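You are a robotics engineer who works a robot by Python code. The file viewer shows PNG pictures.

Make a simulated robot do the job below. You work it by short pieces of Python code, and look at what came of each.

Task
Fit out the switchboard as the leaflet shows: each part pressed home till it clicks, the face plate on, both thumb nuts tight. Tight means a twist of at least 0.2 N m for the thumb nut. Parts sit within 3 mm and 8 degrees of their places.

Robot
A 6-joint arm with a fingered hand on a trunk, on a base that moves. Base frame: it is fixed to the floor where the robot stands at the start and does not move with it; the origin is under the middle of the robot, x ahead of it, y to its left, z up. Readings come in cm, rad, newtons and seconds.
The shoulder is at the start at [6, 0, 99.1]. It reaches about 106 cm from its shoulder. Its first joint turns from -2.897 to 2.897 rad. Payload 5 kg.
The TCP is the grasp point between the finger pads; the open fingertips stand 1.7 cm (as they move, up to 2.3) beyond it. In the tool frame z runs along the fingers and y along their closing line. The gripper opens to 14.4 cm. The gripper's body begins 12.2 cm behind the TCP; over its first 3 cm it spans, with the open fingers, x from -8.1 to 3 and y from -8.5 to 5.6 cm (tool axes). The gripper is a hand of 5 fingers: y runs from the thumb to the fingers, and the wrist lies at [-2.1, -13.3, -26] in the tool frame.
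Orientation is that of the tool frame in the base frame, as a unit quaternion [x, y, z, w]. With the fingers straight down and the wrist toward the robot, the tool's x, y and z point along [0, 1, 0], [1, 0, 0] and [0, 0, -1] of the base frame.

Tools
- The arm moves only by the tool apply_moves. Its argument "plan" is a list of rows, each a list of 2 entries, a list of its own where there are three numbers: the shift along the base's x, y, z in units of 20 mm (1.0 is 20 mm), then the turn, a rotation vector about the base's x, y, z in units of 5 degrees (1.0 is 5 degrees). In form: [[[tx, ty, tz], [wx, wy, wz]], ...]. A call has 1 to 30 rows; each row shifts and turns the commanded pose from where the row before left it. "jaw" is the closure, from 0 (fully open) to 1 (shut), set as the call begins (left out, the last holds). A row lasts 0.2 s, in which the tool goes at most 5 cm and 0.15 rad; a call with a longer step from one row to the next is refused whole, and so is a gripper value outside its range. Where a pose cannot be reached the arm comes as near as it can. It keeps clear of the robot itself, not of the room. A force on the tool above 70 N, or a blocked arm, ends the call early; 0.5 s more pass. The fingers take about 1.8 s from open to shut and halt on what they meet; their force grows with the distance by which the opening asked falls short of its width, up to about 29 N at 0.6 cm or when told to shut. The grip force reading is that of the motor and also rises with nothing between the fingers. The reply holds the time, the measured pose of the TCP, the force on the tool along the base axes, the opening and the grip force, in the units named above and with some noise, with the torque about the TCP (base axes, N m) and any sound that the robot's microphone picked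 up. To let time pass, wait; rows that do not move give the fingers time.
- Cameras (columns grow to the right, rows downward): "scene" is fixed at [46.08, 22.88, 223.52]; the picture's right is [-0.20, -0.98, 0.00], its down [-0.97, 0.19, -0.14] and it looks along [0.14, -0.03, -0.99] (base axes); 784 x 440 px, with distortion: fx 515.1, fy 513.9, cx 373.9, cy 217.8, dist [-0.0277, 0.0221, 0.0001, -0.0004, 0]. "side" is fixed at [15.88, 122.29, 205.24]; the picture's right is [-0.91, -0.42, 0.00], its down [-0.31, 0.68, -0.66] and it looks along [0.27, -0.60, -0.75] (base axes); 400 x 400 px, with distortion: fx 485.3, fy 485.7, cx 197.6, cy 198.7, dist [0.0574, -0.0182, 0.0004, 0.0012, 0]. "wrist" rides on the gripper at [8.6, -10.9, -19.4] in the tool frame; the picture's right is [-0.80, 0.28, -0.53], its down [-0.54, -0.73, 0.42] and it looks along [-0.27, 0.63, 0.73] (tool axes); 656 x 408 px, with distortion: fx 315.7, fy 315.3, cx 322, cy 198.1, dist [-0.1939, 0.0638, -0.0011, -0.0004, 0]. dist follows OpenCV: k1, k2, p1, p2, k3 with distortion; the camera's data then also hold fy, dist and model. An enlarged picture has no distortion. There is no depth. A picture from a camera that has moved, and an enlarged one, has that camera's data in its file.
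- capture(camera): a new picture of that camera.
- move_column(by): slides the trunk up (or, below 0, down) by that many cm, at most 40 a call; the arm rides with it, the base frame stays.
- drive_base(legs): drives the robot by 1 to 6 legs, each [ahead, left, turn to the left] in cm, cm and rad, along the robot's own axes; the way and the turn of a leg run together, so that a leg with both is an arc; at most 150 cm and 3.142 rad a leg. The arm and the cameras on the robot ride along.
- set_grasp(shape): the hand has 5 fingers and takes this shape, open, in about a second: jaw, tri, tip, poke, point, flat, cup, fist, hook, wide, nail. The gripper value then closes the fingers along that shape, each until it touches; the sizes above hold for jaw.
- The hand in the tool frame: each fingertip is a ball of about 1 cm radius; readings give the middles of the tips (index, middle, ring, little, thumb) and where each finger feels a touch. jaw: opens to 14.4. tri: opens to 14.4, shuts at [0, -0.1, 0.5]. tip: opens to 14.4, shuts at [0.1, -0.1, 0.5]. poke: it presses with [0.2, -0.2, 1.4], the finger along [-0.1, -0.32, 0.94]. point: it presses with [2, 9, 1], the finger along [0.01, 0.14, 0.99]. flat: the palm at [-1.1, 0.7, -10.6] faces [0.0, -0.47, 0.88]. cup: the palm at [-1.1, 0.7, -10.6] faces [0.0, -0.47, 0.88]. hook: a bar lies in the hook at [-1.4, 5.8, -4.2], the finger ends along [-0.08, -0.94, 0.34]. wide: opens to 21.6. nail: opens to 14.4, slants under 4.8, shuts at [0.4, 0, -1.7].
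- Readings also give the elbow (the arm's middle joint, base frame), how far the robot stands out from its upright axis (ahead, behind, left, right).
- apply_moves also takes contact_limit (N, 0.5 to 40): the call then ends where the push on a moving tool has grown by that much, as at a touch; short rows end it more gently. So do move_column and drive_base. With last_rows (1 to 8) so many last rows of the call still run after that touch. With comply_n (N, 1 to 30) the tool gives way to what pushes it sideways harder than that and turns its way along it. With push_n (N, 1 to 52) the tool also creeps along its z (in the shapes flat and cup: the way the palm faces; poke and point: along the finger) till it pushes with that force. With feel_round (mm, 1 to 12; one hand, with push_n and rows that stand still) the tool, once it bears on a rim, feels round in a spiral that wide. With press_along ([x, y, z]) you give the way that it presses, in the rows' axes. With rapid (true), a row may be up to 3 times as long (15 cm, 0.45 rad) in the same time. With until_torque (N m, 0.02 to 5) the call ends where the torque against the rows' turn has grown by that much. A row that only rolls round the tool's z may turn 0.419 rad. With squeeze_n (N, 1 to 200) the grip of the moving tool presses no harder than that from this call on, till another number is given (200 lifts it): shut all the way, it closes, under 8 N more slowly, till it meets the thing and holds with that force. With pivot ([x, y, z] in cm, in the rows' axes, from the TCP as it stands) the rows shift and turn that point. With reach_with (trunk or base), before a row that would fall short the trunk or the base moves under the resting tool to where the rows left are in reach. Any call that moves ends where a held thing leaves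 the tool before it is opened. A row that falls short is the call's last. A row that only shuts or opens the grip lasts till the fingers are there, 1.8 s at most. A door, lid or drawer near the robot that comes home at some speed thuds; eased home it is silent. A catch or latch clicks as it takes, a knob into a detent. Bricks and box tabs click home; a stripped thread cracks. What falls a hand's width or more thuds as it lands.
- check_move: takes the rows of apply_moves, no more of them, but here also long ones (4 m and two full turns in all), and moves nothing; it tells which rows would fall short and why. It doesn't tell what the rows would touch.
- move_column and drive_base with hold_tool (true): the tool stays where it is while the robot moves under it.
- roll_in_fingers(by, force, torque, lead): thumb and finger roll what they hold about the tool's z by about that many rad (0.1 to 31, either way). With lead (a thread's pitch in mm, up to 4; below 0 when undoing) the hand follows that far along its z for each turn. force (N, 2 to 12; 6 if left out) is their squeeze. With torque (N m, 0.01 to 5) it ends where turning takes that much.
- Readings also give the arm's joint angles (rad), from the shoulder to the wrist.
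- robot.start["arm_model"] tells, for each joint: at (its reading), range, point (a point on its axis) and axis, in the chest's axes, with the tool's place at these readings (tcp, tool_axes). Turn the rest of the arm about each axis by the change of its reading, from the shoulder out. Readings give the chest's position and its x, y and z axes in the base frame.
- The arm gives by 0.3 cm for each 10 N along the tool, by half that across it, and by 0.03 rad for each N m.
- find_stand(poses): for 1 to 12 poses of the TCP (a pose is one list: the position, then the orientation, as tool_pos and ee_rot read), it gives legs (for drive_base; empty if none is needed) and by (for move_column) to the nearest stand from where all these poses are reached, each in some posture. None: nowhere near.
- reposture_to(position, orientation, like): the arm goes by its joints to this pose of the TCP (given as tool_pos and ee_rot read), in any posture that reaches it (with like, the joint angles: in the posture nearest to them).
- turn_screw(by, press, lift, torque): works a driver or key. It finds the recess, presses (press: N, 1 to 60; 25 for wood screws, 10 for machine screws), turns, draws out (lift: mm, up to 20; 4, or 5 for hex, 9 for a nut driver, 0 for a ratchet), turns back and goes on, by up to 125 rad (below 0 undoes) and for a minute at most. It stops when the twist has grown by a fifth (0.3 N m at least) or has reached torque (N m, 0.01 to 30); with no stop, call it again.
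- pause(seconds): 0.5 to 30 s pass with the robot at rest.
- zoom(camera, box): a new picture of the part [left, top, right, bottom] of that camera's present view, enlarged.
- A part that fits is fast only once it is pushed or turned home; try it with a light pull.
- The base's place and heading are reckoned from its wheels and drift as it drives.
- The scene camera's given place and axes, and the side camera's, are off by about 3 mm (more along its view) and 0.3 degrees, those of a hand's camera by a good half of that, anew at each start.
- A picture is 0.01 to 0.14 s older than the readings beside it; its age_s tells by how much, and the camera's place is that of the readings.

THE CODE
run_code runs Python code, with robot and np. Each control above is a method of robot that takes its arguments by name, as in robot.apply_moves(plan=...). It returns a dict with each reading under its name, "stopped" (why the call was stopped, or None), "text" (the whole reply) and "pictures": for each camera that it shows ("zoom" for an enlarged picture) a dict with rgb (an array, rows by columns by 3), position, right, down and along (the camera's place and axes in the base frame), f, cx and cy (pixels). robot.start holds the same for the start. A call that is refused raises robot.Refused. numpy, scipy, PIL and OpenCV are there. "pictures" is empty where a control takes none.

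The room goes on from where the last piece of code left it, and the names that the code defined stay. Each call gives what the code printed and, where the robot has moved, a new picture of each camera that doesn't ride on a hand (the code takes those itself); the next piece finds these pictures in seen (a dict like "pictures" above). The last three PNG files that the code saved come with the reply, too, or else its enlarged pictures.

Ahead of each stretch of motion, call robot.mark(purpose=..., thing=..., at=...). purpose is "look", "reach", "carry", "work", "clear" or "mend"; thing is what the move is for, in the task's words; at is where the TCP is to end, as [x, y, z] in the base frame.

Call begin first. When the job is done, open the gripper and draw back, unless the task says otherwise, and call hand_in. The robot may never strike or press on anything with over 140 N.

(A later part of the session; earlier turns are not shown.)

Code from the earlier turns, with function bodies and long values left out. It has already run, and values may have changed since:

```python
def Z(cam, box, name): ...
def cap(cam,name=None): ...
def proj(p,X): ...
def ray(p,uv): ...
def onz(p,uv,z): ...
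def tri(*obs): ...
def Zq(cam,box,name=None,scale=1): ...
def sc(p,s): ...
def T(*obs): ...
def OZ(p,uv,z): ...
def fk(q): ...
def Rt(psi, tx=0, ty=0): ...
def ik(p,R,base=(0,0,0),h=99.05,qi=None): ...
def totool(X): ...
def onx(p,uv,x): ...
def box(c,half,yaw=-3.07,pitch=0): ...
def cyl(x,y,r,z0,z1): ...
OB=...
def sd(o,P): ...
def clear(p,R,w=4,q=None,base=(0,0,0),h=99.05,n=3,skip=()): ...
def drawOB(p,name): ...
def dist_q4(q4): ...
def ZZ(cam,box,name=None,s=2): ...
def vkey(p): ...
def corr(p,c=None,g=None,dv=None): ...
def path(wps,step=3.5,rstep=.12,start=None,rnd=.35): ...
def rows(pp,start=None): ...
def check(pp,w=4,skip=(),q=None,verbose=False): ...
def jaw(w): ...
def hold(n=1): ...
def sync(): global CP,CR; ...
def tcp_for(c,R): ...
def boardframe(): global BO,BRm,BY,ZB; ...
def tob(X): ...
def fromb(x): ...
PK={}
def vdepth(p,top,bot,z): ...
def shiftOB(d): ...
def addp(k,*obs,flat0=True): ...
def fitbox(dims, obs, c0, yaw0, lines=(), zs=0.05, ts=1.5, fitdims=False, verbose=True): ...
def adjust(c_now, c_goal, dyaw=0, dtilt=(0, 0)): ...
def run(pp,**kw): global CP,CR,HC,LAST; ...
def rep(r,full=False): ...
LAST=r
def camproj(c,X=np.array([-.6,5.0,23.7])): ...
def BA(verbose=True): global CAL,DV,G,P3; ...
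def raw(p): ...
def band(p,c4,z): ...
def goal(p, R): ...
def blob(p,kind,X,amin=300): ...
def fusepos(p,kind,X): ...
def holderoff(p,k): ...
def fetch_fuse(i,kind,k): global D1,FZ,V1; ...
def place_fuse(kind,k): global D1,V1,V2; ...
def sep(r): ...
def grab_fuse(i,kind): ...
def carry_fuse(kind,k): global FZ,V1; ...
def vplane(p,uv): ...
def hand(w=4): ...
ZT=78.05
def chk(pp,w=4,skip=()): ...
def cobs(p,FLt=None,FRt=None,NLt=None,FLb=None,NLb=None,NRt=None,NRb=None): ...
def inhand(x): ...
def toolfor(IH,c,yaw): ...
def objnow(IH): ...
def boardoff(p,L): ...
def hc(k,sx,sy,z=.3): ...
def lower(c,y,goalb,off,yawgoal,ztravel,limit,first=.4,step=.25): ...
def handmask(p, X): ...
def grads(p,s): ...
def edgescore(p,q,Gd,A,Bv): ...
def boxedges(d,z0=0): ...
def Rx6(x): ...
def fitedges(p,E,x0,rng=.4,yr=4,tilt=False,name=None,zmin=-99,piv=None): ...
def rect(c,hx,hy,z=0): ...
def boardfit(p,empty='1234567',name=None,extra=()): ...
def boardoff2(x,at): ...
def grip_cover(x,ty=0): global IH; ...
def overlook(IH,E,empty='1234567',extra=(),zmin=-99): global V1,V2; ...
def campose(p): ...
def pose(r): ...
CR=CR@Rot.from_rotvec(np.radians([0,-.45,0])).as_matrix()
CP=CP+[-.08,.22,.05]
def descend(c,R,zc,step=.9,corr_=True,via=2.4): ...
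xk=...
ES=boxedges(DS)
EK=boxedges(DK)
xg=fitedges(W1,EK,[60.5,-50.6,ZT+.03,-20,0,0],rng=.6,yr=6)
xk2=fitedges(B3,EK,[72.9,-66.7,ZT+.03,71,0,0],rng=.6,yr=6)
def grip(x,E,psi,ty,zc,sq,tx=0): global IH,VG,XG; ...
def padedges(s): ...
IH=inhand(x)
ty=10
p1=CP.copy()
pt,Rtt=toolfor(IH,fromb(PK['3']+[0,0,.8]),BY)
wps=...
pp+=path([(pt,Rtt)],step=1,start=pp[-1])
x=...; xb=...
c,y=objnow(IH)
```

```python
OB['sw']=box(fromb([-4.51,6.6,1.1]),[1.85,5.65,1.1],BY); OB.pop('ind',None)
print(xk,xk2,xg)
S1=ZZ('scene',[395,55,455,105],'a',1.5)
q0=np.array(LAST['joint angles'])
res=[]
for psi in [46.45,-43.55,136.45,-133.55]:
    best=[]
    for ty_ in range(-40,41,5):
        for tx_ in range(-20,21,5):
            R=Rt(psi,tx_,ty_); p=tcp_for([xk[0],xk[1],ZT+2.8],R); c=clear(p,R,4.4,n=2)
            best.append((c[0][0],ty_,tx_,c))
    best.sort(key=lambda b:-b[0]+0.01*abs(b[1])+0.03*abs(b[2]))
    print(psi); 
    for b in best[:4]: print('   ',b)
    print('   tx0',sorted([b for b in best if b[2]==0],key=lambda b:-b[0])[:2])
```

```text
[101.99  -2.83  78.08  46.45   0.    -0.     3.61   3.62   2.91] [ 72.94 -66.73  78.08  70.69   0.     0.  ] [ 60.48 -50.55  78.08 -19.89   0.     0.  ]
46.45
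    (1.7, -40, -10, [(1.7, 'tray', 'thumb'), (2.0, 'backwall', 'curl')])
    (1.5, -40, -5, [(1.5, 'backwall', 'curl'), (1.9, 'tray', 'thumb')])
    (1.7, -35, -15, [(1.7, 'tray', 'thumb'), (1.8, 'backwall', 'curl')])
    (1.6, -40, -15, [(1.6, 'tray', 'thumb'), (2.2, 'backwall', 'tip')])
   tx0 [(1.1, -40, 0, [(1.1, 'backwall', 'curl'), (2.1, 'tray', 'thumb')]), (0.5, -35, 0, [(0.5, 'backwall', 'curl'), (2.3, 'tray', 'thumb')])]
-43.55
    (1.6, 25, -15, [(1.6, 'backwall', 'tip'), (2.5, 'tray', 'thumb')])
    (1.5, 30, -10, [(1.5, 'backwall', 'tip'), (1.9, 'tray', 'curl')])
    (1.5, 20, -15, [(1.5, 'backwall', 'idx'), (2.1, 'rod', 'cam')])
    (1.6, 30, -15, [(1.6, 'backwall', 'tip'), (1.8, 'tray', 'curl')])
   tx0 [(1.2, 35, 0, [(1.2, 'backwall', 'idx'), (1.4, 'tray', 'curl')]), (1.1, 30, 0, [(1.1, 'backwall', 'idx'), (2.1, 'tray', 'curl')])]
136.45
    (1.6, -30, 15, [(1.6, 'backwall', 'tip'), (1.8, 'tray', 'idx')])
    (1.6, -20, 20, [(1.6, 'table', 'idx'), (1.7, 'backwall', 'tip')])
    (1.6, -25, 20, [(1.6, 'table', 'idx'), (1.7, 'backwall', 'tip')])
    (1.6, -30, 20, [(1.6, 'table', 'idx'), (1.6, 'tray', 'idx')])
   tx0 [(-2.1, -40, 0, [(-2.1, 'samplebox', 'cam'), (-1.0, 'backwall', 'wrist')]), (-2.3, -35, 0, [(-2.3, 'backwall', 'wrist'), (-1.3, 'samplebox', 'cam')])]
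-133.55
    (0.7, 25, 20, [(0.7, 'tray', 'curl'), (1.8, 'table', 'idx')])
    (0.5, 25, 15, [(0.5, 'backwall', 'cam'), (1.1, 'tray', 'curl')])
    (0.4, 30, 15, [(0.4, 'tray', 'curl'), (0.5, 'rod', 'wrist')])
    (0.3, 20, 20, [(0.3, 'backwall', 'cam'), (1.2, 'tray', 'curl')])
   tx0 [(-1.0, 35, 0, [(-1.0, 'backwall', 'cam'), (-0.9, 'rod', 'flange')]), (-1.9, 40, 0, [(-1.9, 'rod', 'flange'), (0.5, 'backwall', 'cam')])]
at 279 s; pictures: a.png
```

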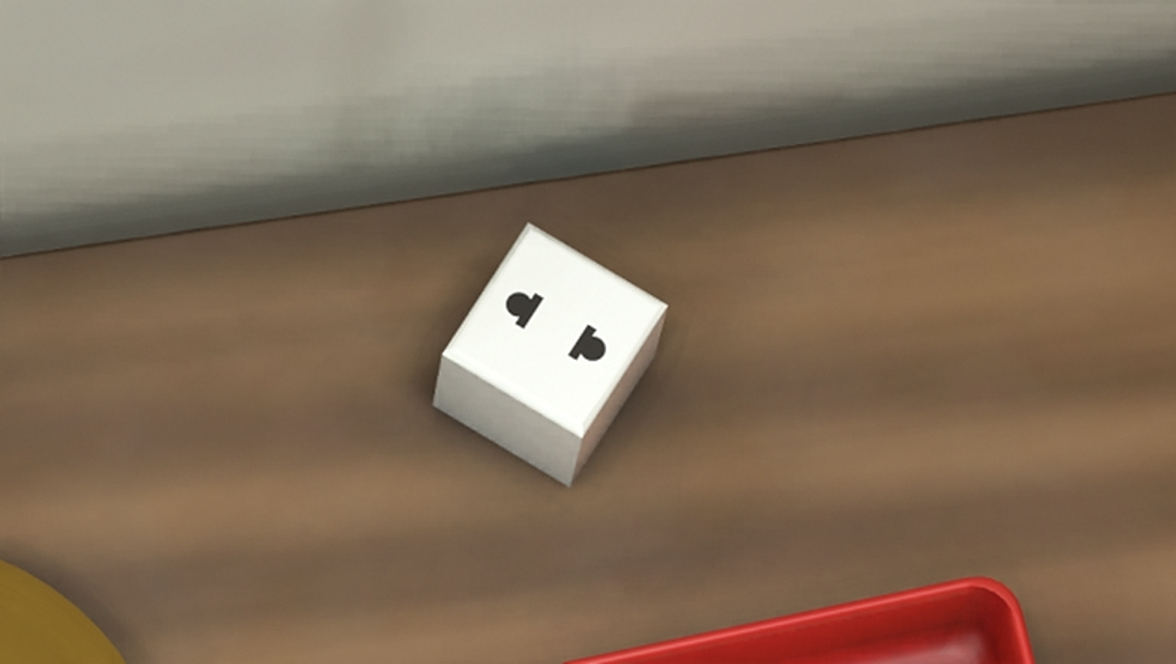

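```python
p0=CP.copy(); R0=CR.copy()
for k in ['tray','rod','rodfoot','green','rackB']: print(k,OB[k][:3] if OB[k][0]=='b' else OB[k])
for psi,ty_,tx_,pp_ in [(-43.55,28,-4,-93.12),(-43.55,25,-6,-93.12),(46.45,-38,-4,-3.12)]:
    R=Rt(psi,tx_,ty_); p=tcp_for([xk[0],xk[1],ZT+2.8],R)
    print('---',psi,ty_,tx_,p)
    pp=path([(p0+[0,0,4],R0),((80,8,90),Rt((psi-3)/2,tx_/2,ty_/2)),(p+[-4,0,6],R),(p+[0,0,3.4],R),(p,R)])
    q=check(pp,4.4)
    Rp=Rt(pp_,tx_,ty_); pl=tcp_for(fromb(PK['6']+[0,0,1.45]),Rp)
    pp2=path([(p+[-2,0,7],R),(pl+[3,0,7],Rp),(pl+[0,0,3],Rp),(pl,Rp)],start=(p,R)); check(pp2,3.2,q=q)
    print(robot.check_move(plan=rows(pp[1::2]+pp2[1::2]))['text'][:300])
```

```text
tray ('b', array([84.8, -6.6, 79.2]), array([10.6,  5.4,  1.2]))
rod ('c', array([94.8 , 13.65, 88.18]), 0.6, 10.200000000000003)
rodfoot ('c', array([94.8 , 13.65, 79.43]), 6.5, 1.4500000000000028)
green ('c', array([59.2 , -4.45, 78.98]), 4.8, 1.0)
rackB ('b', array([ 70.9 , -41.5 ,  78.65]), array([ 1.3 , 19.6 ,  0.65]))
--- -43.55 28 -4 [101.89  -3.1   81.29]
rows 21 ikerr 17.70 maxdq 2.24 min|q6| 0.03 qend [-2.66  0.88  1.66  1.1  -1.1   2.24] [(0.5, 'sw', 'tip', (53, 27, 84)), (1.2, 'backwall', 'idx', (102, -3, 83)), (1.8, 'covers', 'tip', (53, 27, 84)), (2.3, 'tray', 'curl', (102, -3, 81))]
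rows 20 ikerr 23.47 maxdq 0.17 min|q6| 1.12 qend [-2.85  0.17  2.34  2.38 -1.77  2.55] [(2.0, 'backwall', 'idx', (101, -3, 83)), (2.0, 'board', 'idx', (52, 16, 82)), (2.2, 'sw', 'thumb', (52, 16, 82)), (3.2, 'studR', 'idx', (52, 16, 82))]
every row is in reach
fingertips at the last pose, as now bent (base frame): [[52.0, 14.1, 81.8], [47.0, 17.7, 88.9], [44.4, 18.3, 88.6], [42.7, 18.5, 88.5], [52.3, 19.3, 81.7]]
--- -43.55 25 -6 [101.89  -3.07  81.3 ]
rows 21 ikerr 17.70 maxdq 2.24 min|q6| 0.03 qend [-2.69  0.9   1.63  1.11 -1.19  2.26] [(0.5, 'sw', 'tip', (53, 27, 84)), (1.2, 'backwall', 'idx', (102, -3, 83)), (1.8, 'covers', 'tip', (53, 27, 84)), (2.7, 'tray', 'curl', (102, -3, 81))]
rows 20 ikerr 23.50 maxdq 0.15 min|q6| 1.21 qend [-2.85  0.23  2.28  2.41 -1.88  2.61] [(2.1, 'backwall', 'idx', (101, -3, 83)), (2.1, 'board', 'idx', (52, 16, 82)), (2.1, 'sw', 'thumb', (52, 16, 82)), (3.3, 'studR', 'idx', (52, 16, 82))]
every row is in reach
fingertips at the last pose, as now bent (base frame): [[51.9, 14.1, 81.9], [47.4, 18.0, 89.1], [44.9, 18.7, 89.0], [43.1, 18.8, 88.9], [52.4, 19.3, 81.6]]
--- 46.45 -38 -4 [101.86  -2.55  81.27]
rows 20 ikerr 17.70 maxdq 1.62 min|q6| 0.04 qend [-2.64  0.87  1.69 -1.76 -0.34  2.87] [(0.5, 'sw', 'tip', (53, 27, 84)), (1.2, 'backwall', 'curl', (102, -3, 83)), (1.8, 'covers', 'tip', (53, 27, 84)), (2.0, 'tray', 'thumb', (102, -3, 81))]
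rows 20 ikerr 23.38 maxdq 0.20 min|q6| 0.04 qend [-2.85  0.1   2.45 -1.14  0.2   2.99] [(1.4, 'covers', 'idx', (52, 17, 82)), (1.5, 'board', 'idx', (52, 17, 82)), (1.7, 'backwall', 'curl', (101, -3, 83)), (3.2, 'tray', 'thumb', (101, -3, 83))]
every row is in reach
fingertips at the last pose, as now bent (base frame): [[54.7, 16.5, 81.8], [51.6, 21.1, 89.4], [51.1, 19.8, 91.7], [51.0, 19.0, 93.2], [49.5, 16.7, 81.7]]
at 279 s; pictures: scene, side
```

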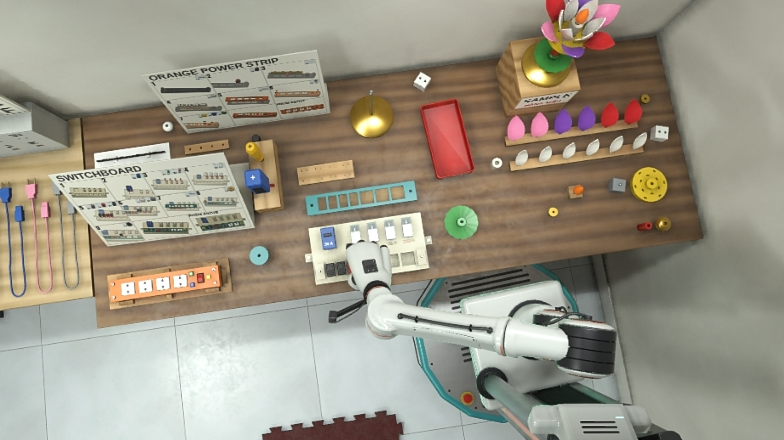

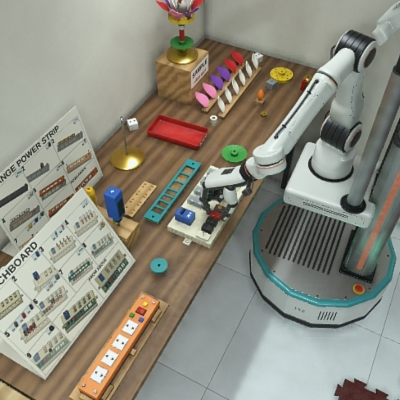

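```python
q0=np.array(robot.start['arm_model']['at'],float)
for psi,ty_,tx_,pp_ in [(-43.55,28,-4,-93.12),(-43.55,25,-6,-93.12),(46.45,-38,-4,-3.12)]:
    R=Rt(psi,tx_,ty_); p=tcp_for([xk[0],xk[1],ZT+2.8],R)
    print('---',psi,ty_,tx_,p)
    pp=path([(p0+[0,0,4],R0),((80,8,90),Rt((psi-3)/2,tx_/2,ty_/2)),(p+[-4,0,6],R),(p+[0,0,3.4],R),(p,R)])
    q=check(pp,4.4)
    Rp=Rt(pp_,tx_,ty_); pl=tcp_for(fromb(PK['6']+[0,0,1.45]),Rp)
    pp2=path([(p+[-2,0,7],R),(pl+[3,0,7],Rp),(pl+[0,0,3],Rp),(pl,Rp)],start=(p,R)); check(pp2,3.2,q=q)
```

```text
--- -43.55 28 -4 [101.89  -3.1   81.29]
rows 21 ikerr 0.00 maxdq 0.09 min|q6| 0.59 qend [-0.3   0.53  1.54 -1.11  0.59  1.82] [(0.5, 'sw', 'tip', (53, 27, 84)), (1.2, 'backwall', 'idx', (102, -3, 83)), (1.8, 'covers', 'tip', (53, 27, 84)), (2.3, 'tray', 'curl', (102, -3, 81))]
rows 20 ikerr 0.00 maxdq 0.12 min|q6| 0.61 qend [-1.3   0.39  1.72 -1.24  2.12  2.5 ] [(2.0, 'backwall', 'idx', (101, -3, 83)), (2.0, 'board', 'idx', (52, 16, 82)), (2.2, 'sw', 'thumb', (52, 16, 82)), (3.2, 'studR', 'idx', (52, 16, 82))]
--- -43.55 25 -6 [101.89  -3.07  81.3 ]
rows 21 ikerr 0.00 maxdq 0.09 min|q6| 0.68 qend [-0.32  0.55  1.51 -1.15  0.68  1.79] [(0.5, 'sw', 'tip', (53, 27, 84)), (1.2, 'backwall', 'idx', (102, -3, 83)), (1.8, 'covers', 'tip', (53, 27, 84)), (2.7, 'tray', 'curl', (102, -3, 81))]
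rows 20 ikerr 0.00 maxdq 0.12 min|q6| 0.70 qend [-1.28  0.42  1.68 -1.25  2.18  2.41] [(2.1, 'backwall', 'idx', (101, -3, 83)), (2.1, 'board', 'idx', (52, 16, 82)), (2.1, 'sw', 'thumb', (52, 16, 82)), (3.3, 'studR', 'idx', (52, 16, 82))]
--- 46.45 -38 -4 [101.86  -2.55  81.27]
rows 20 ikerr 0.00 maxdq 0.24 min|q6| 0.17 qend [-0.28  0.52  1.56 -0.52  0.17 -0.39] [(0.5, 'sw', 'tip', (53, 27, 84)), (1.2, 'backwall', 'curl', (102, -3, 83)), (1.8, 'covers', 'tip', (53, 27, 84)), (2.0, 'tray', 'thumb', (102, -3, 81))]
rows 20 ikerr 0.00 maxdq 0.36 min|q6| 0.20 qend [-1.32  0.37  1.77 -1.41  1.86  0.8 ] [(1.4, 'covers', 'idx', (52, 17, 82)), (1.5, 'board', 'idx', (52, 17, 82)), (1.7, 'backwall', 'curl', (101, -3, 83)), (3.2, 'tray', 'thumb', (101, -3, 83))]
at 279 s; pictures: none, as the robot has not moved
```

```python
robot.mark(purpose='clear',thing='red switch',at=list(p0+[0,0,3]))
r=run(hold(1)+path([(p0+[0,0,3],CR)],step=1.6),jaw=jaw(4.3))
ty=28; tx=-4; Rk=Rt(-43.55,tx,ty); pk=tcp_for([xk[0],xk[1],ZT+2.7],Rk)
wps=[((60,18,88),Rt(-10,-1,12)),((82,3,88.5),Rt(-30,-3,22)),(pk+[-4,0,5.5],Rk),(pk+[-1.2,0,3.2],Rk)]
pp=path(wps,step=3.3)
if chk(pp,4.5):
    robot.mark(purpose='reach',thing='socket',at=list(pk))
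    r=run(pp,jaw=jaw(4.5))
    V=ZZ('wrist',[240,170,380,330],None,1.5); x=fitedges(V,EK,xk[:6],rng=.7,yr=6,name='e0')
    F=ZZ('wrist',[0,0,656,408],'a',2)
```

```text
t 280.4 pos [53.06 27.6  85.25] err [-0.08  0.2   0.12] [-0.02  0.01  0.14] F [0.8, -0.3, -0.4] M [0.0, 0.04, -0.04] w 4.55 g 0.0 tips [-0.01  3.24  0.61] [ 0.06 -3.3   0.45]
rows 19 ikerr 0.00 maxdq 0.08 min|q6| 0.63 qend [-0.3   0.47  1.56 -1.06  0.63  1.74] [(1.4, 'sw', 'tip', (54, 26, 86)), (1.6, 'covers', 'tip', (54, 26, 86)), (2.4, 'backwall', 'idx', (101, -3, 84)), (3.6, 'tray', 'tip', (101, -3, 84))]
every row is in reach
t 285.3 pos [100.49  -3.23  84.44] err [-0.2  -0.13  0.05] [-0.28 -0.19 -0.02] F [1.0, -0.1, -0.3] M [0.02, 0.01, 0.01] w 4.65 g 0.1 tips [-0.01  3.24  0.61] [ 0.03 -3.41  0.4 ]
  edges [102.02  -2.91  78.08  45.98   0.    -0.  ] moved [ 0.03 -0.08  0.   -0.47  0.    0.  ] n 127 score 0.520
at 285 s; pictures: scene, side, e0.png, a.png
```

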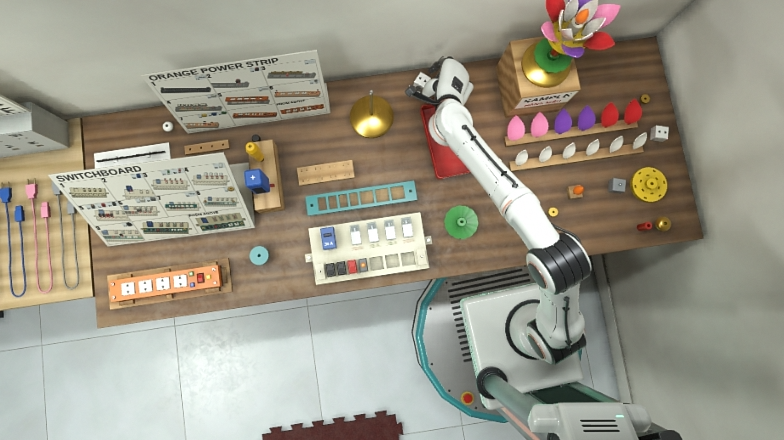

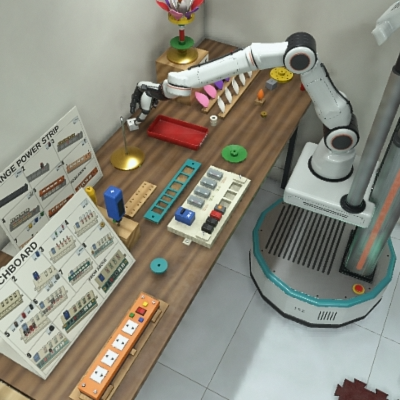

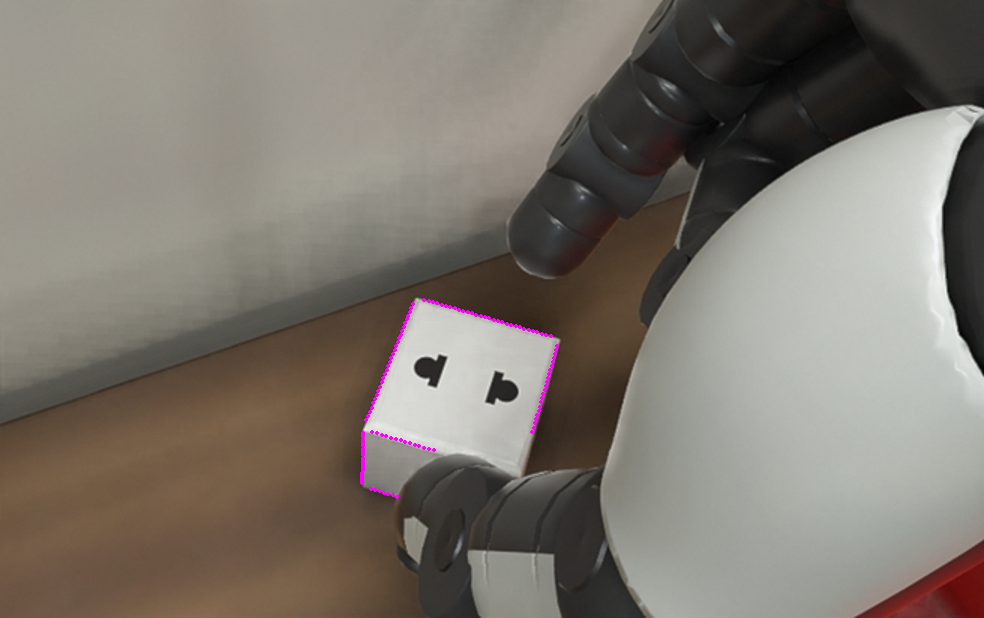

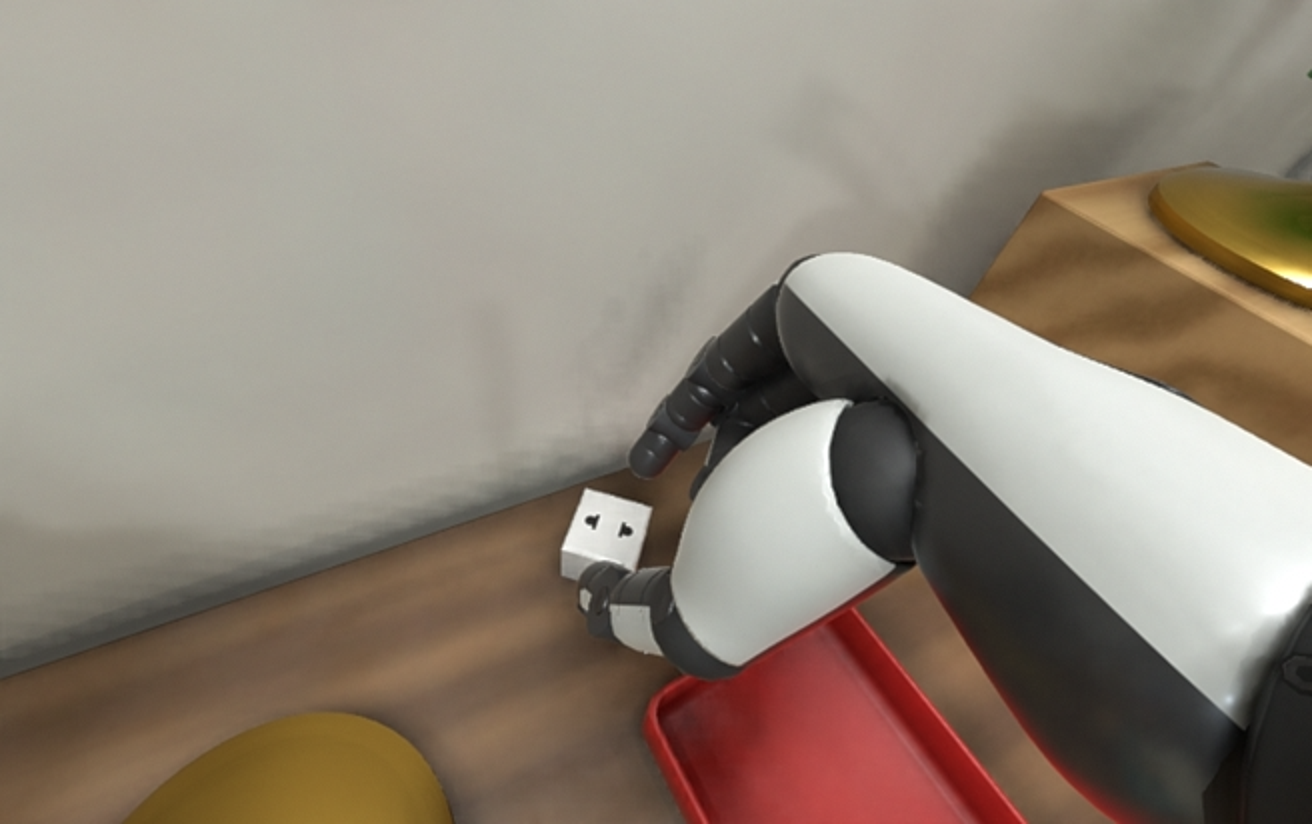

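```python
print([onz(V,u,ZT) for u in [(0,423),(500,256),(688,192)]])
s=grip(x,EK,x[3]-90,ty,ZT+2.7,8,tx=tx)
```

```text
[array([107.17,   6.54,  78.05]), array([106.45,  -6.6 ,  78.05]), array([106.15, -12.87,  78.05])]
  clear [(1.0, 'backwall', 'idx'), (2.2, 'tray', 'curl'), (7.0, 'rodfoot', 'thumb')]
t 286.9 pos [102.01  -3.05  81.15] err [-0.05  0.04 -0.01] [-0.25  0.13 -0.08] F [-0.1, 0.7, 0.1] M [0.02, -0.01, 0.0] w 4.65 g 0.0 tips [-0.01  3.24  0.61] [ 0.03 -3.41  0.4 ]
t 289.1 pos [101.99  -3.06  81.19] err [-0.07  0.02  0.02] [-0.27  0.12 -0.07] F [0.1, -0.4, 0.6] M [0.01, -0.04, 0.05] w 2.93 g 8.5 tips [0.02 2.38 0.58] [ 0.03 -2.76  0.42]
   > mean force: [-0.03, -0.03, 0.28]
   > touch: [[-0.01, 1.6, 0.56], -, -, -, [-0.05, -1.97, 0.55]]
  edges [102.04  -2.87  78.08  45.8    0.    -0.  ] moved [ 0.03  0.03  0.   -0.18  0.    0.  ] n 89 score 0.538
in hand [-1.29 -0.3   2.82] sep 5.14
at 289 s; pictures: scene, side, e0.png
```

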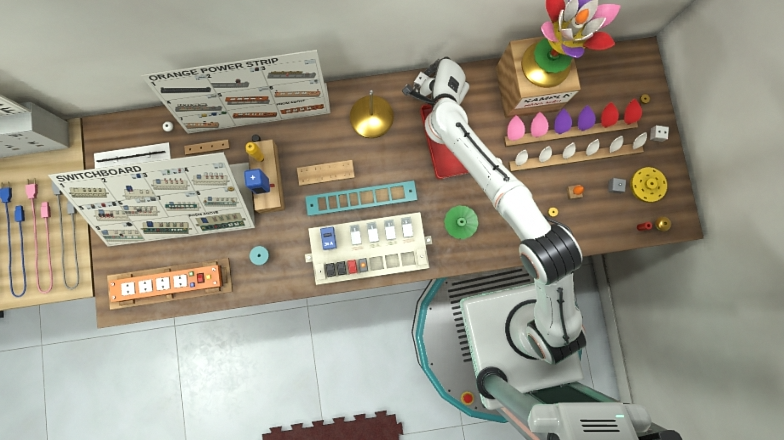

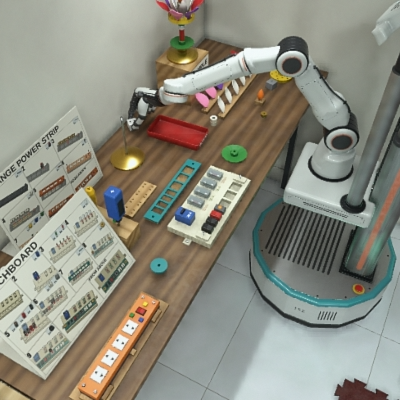

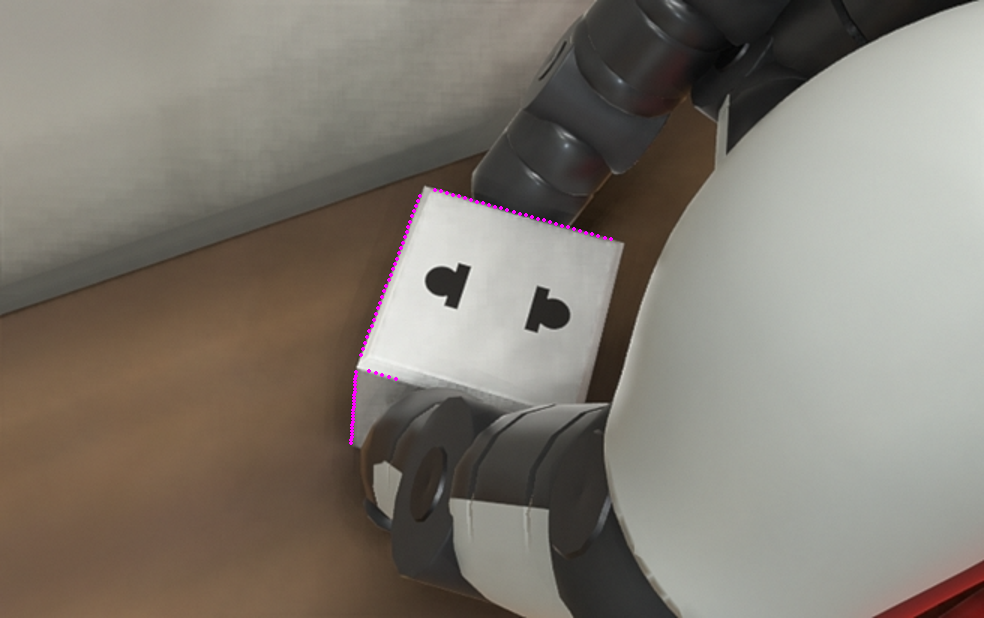

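```python
p1=CP.copy(); pt,Rtt=toolfor(IH,fromb(PK['6']+[0,0,.8]),BY)
wps=[(p1+[-.5,0,2.5],CR),(p1+[-6,1,6.5],Rt(-48,tx,ty)),((62,12,88.5),Rt(-86,tx,ty)),(pt+[.8,-.3,3.2],Rtt),(pt+[0,0,1.8],Rtt)]
pp=path(wps,step=3.2); pp+=path([(pt,Rtt)],step=.9,start=pp[-1])
if chk(pp,3.0):
    robot.mark(purpose='carry',thing='socket',at=list(pt))
    r=run(pp); print(sep(r))
    x,xb=overlook(IH,EK,'57',extra=rect((0,0),7.87,15.78)); print(tob(x[:3]), tob(objnow(IH)[0]))
```

```text
rows 22 ikerr 0.00 maxdq 0.11 min|q6| 0.62 qend [-1.3   0.37  1.7  -1.28  2.18  2.44] [(1.8, 'backwall', 'idx', (102, -3, 83)), (3.4, 'sw', 'tip', (52, 16, 84)), (3.6, 'tray', 'curl', (102, -3, 83)), (3.8, 'covers', 'tip', (58, 14, 88))]
every row is in reach
t 294.7 pos [51.92 16.67 84.14] err [-0.21  0.19 -0.09] [-0.2  -0.19 -0.01] F [0.3, 0.7, -0.7] M [0.01, 0.04, 0.01] w 2.93 g 7.9 tips [0.02 2.38 0.58] [ 0.03 -2.76  0.42]
   > touch: [[0.05, 1.63, 0.61], -, -, -, [0.02, -1.92, 0.53]]
5.14
  edges [52.19 16.75 81.04 -3.51 -0.85 -2.32] moved [ 0.09  0.   -0.   -0.37 -0.65 -2.13] n 91 score 0.293
  edges [57.17 22.32 80.33 -3.03  0.    0.  ] moved [0.04 0.02 0.   0.09 0.   0.  ] n 462 score 0.352
[-4.63 -5.81  0.71] [-4.72 -5.82  0.71]
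at 295 s; pictures: scene, side, e1.png, e2.png
```

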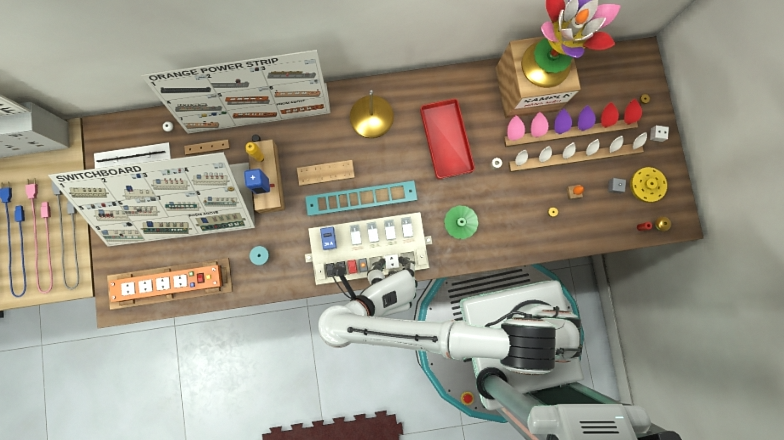

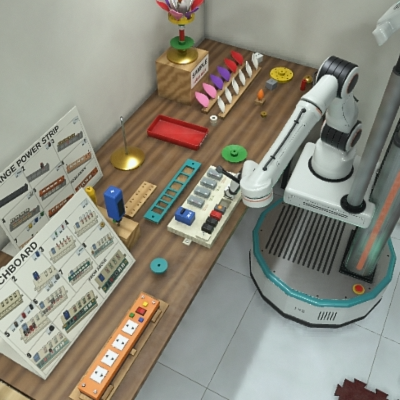

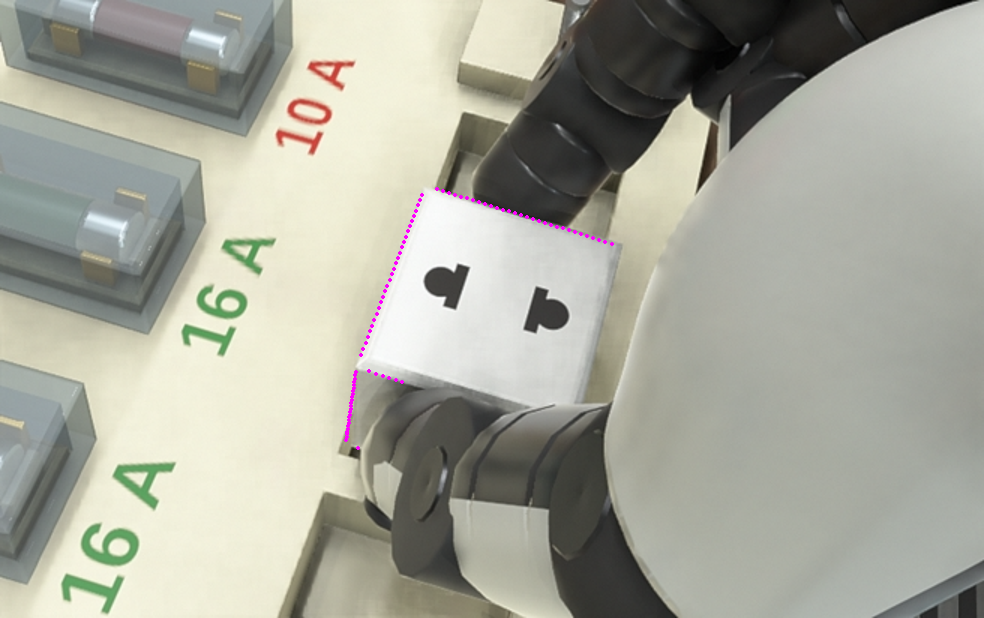

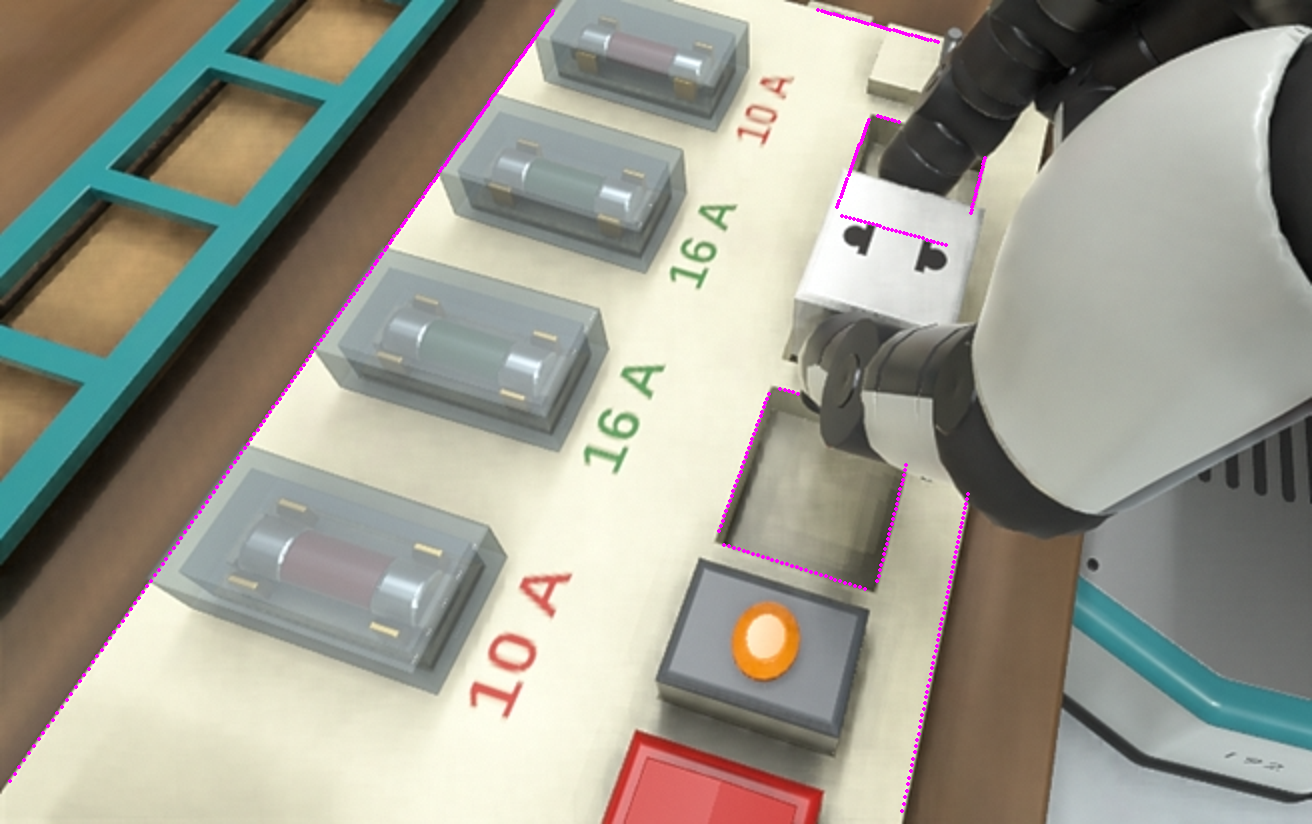

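```python
PLa=ZZ('wrist',[0,100,300,408],'b',2)
c,y=objnow(IH); c=(c+2*x[:3])/3; y=(y+x[3])/2
robot.mark(purpose='work',thing='socket',at=list(CP+[0.1,-0.1,-2.1]))
r=lower(c,y,PK['6'],boardoff2(xb,PK['6']),BY,2.8,12,first=.35)
c,y=objnow(IH); print(tob(c),y)
V=ZZ('wrist',[250,200,380,330],'a',1.5)
```

```text
shift [ 0.19 -0.17  0.  ] 0.199336528893312
t 297.9 pos [52.14 16.54 81.95] err [-0.17  0.24  0.  ] [-0.05 -0.54 -0.36] F [0.6, 0.0, 2.3] M [0.0, -0.02, -0.04] w 3.05 g 8.1 tips [0.02 2.38 0.58] [ 0.03 -2.76  0.42]
   > touch: [[0.04, 1.68, 0.62], -, -, -, [0.03, -1.94, 0.36]]
   > heard: snap
   > stopped in row 13: the force on the tool changed by as much as was asked; the commanded pose now lies on the row's line, as far along as the tool got
[-4.47 -5.92 -1.48] -3.2762288746144215
at 298 s; pictures: scene, side, b.png, a.png
```

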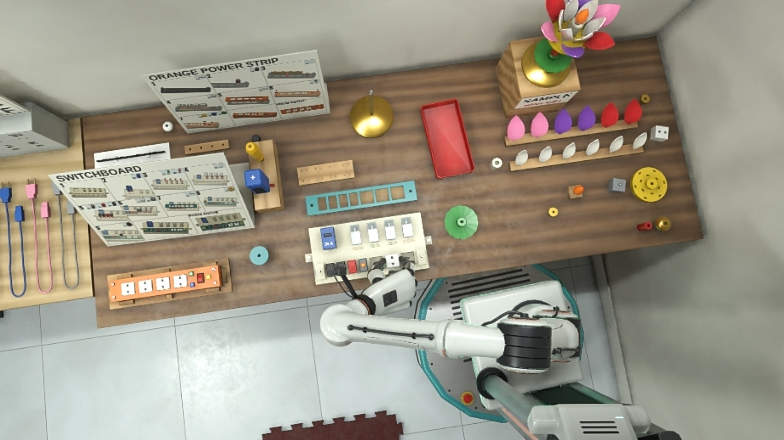

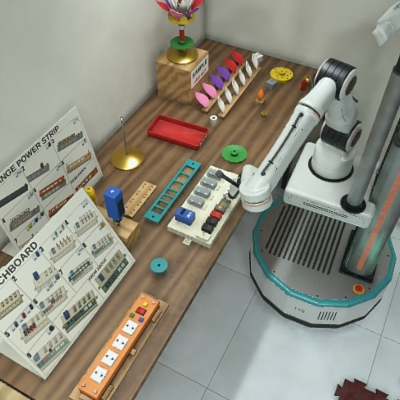

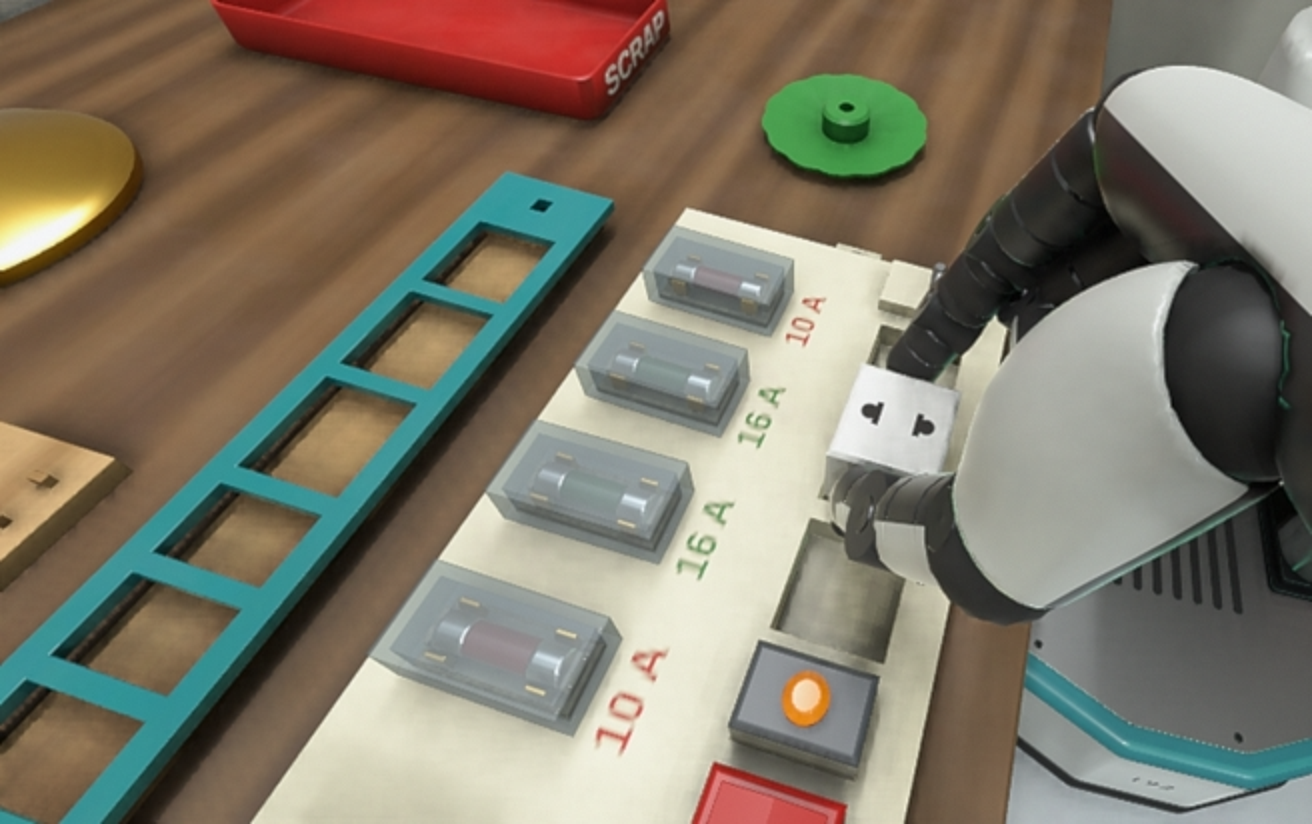

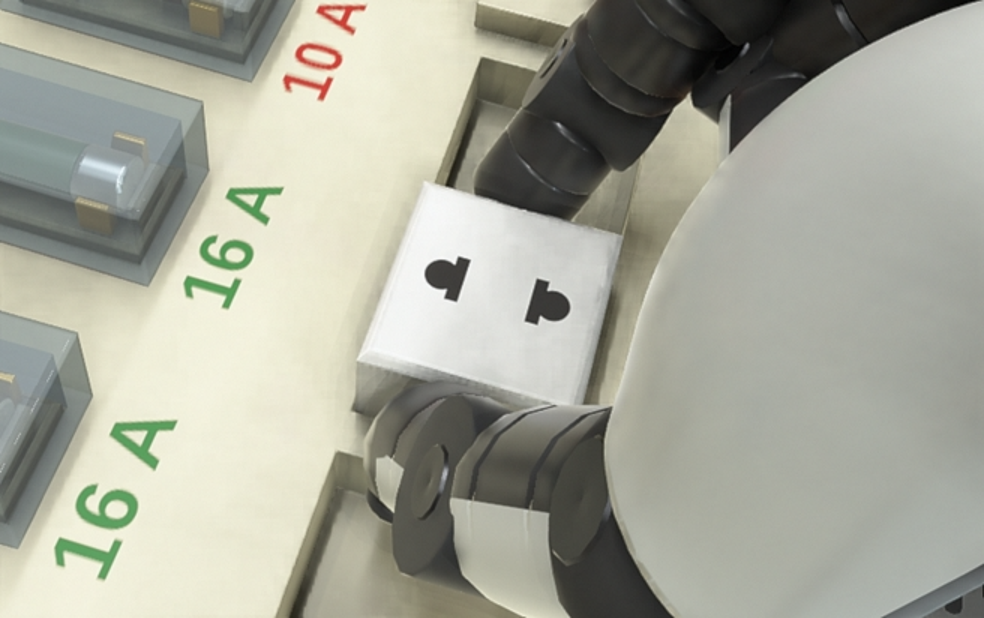

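```python
OB['sock']=box(fromb([-4.51,-5.99,.85]),[1.85,1.85,.85],BY)
S2=ZZ('scene',[600,85,700,205],'a',1.5)
def search(c,zc,psis,w=4.4,tys=range(-40,41,5),txs=(-8,-4,0,4),n=3,skip=()):
    for psi in psis:
        best=[]
        for ty_ in tys:
            for tx_ in txs:
                R=Rt(psi,tx_,ty_); p=tcp_for([c[0],c[1],zc],R); cc=clear(p,R,w,n=3,skip=('table',)+tuple(skip))
                best.append((cc[0][0],ty_,tx_,cc))
        best.sort(key=lambda b:-min(b[0],2.5)+0.02*abs(b[1])+0.03*abs(b[2]+2))
        print(psi)
        for b in best[:n]: print('   ',b)
search(xk2,ZT+2.7,[70.7,-109.3,-19.3])
search(xg,ZT+2.7,[-19.9,-109.9,70.1])
```

```text
70.7
    (-5.4, -40, 4, [(-5.4, 'rightwall', 'wrist'), (-1.3, 'pB6', 'curl'), (2.0, 'rackA', 'tip')])
    (-6.0, -35, 4, [(-6.0, 'rightwall', 'wrist'), (-1.2, 'pB6', 'idx'), (2.0, 'rackA', 'tip')])
    (-6.6, -30, 4, [(-6.6, 'rightwall', 'wrist'), (-1.2, 'pB6', 'idx'), (2.1, 'rackA', 'tip')])
-109.3
    (1.5, -15, -8, [(1.5, 'rightwall', 'idx'), (2.0, 'pB6', 'thumb'), (2.2, 'rackA', 'tip')])
    (1.4, -10, -8, [(1.4, 'pB6', 'thumb'), (1.6, 'rightwall', 'idx'), (2.2, 'rackA', 'tip')])
    (1.2, -10, -4, [(1.2, 'rightwall', 'idx'), (1.6, 'pB6', 'thumb'), (2.2, 'rackA', 'tip')])
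-19.3
    (0.9, -15, -8, [(0.9, 'rightwall', 'curl'), (1.4, 'pB6', 'thumb'), (3.6, 'rackB', 'tip')])
    (0.7, -15, -4, [(0.7, 'rightwall', 'curl'), (1.1, 'pB6', 'thumb'), (3.7, 'rackB', 'tip')])
    (0.9, -20, -8, [(0.9, 'pB6', 'thumb'), (1.5, 'rightwall', 'curl'), (3.5, 'rackB', 'thumb')])
-19.9
    (3.1, 0, -4, [(3.1, 'yellowdisc', 'tip'), (4.6, 'rackB', 'idx'), (4.9, 'pB5', 'idx')])
    (3.1, 0, 0, [(3.1, 'yellowdisc', 'tip'), (4.4, 'rackB', 'idx'), (4.7, 'pB5', 'idx')])
    (3.1, -5, -4, [(3.1, 'yellowdisc', 'tip'), (4.6, 'rackB', 'idx'), (4.8, 'pB5', 'idx')])
-109.9
    (0.2, 0, -4, [(0.2, 'yellowdisc', 'tip'), (4.4, 'flame', 'thumb'), (5.3, 'flamebox', 'thumb')])
    (0.2, 0, 0, [(0.2, 'yellowdisc', 'tip'), (4.9, 'flame', 'thumb'), (5.6, 'flamebox', 'tip')])
    (0.2, -5, -4, [(0.2, 'yellowdisc', 'tip'), (4.7, 'flame', 'thumb'), (5.3, 'flamebox', 'thumb')])
70.1
    (0.0, 0, -4, [(0.0, 'yellowdisc', 'tip'), (1.5, 'rightwall', 'wrist'), (3.3, 'pB5', 'curl')])
    (0.0, 0, 0, [(0.0, 'yellowdisc', 'tip'), (3.2, 'pB5', 'curl'), (3.2, 'rightwall', 'wrist')])
    (0.1, 0, 4, [(0.1, 'yellowdisc', 'tip'), (3.0, 'pB5', 'curl'), (3.6, 'pB4', 'curl')])
at 298 s; pictures: a.png
```

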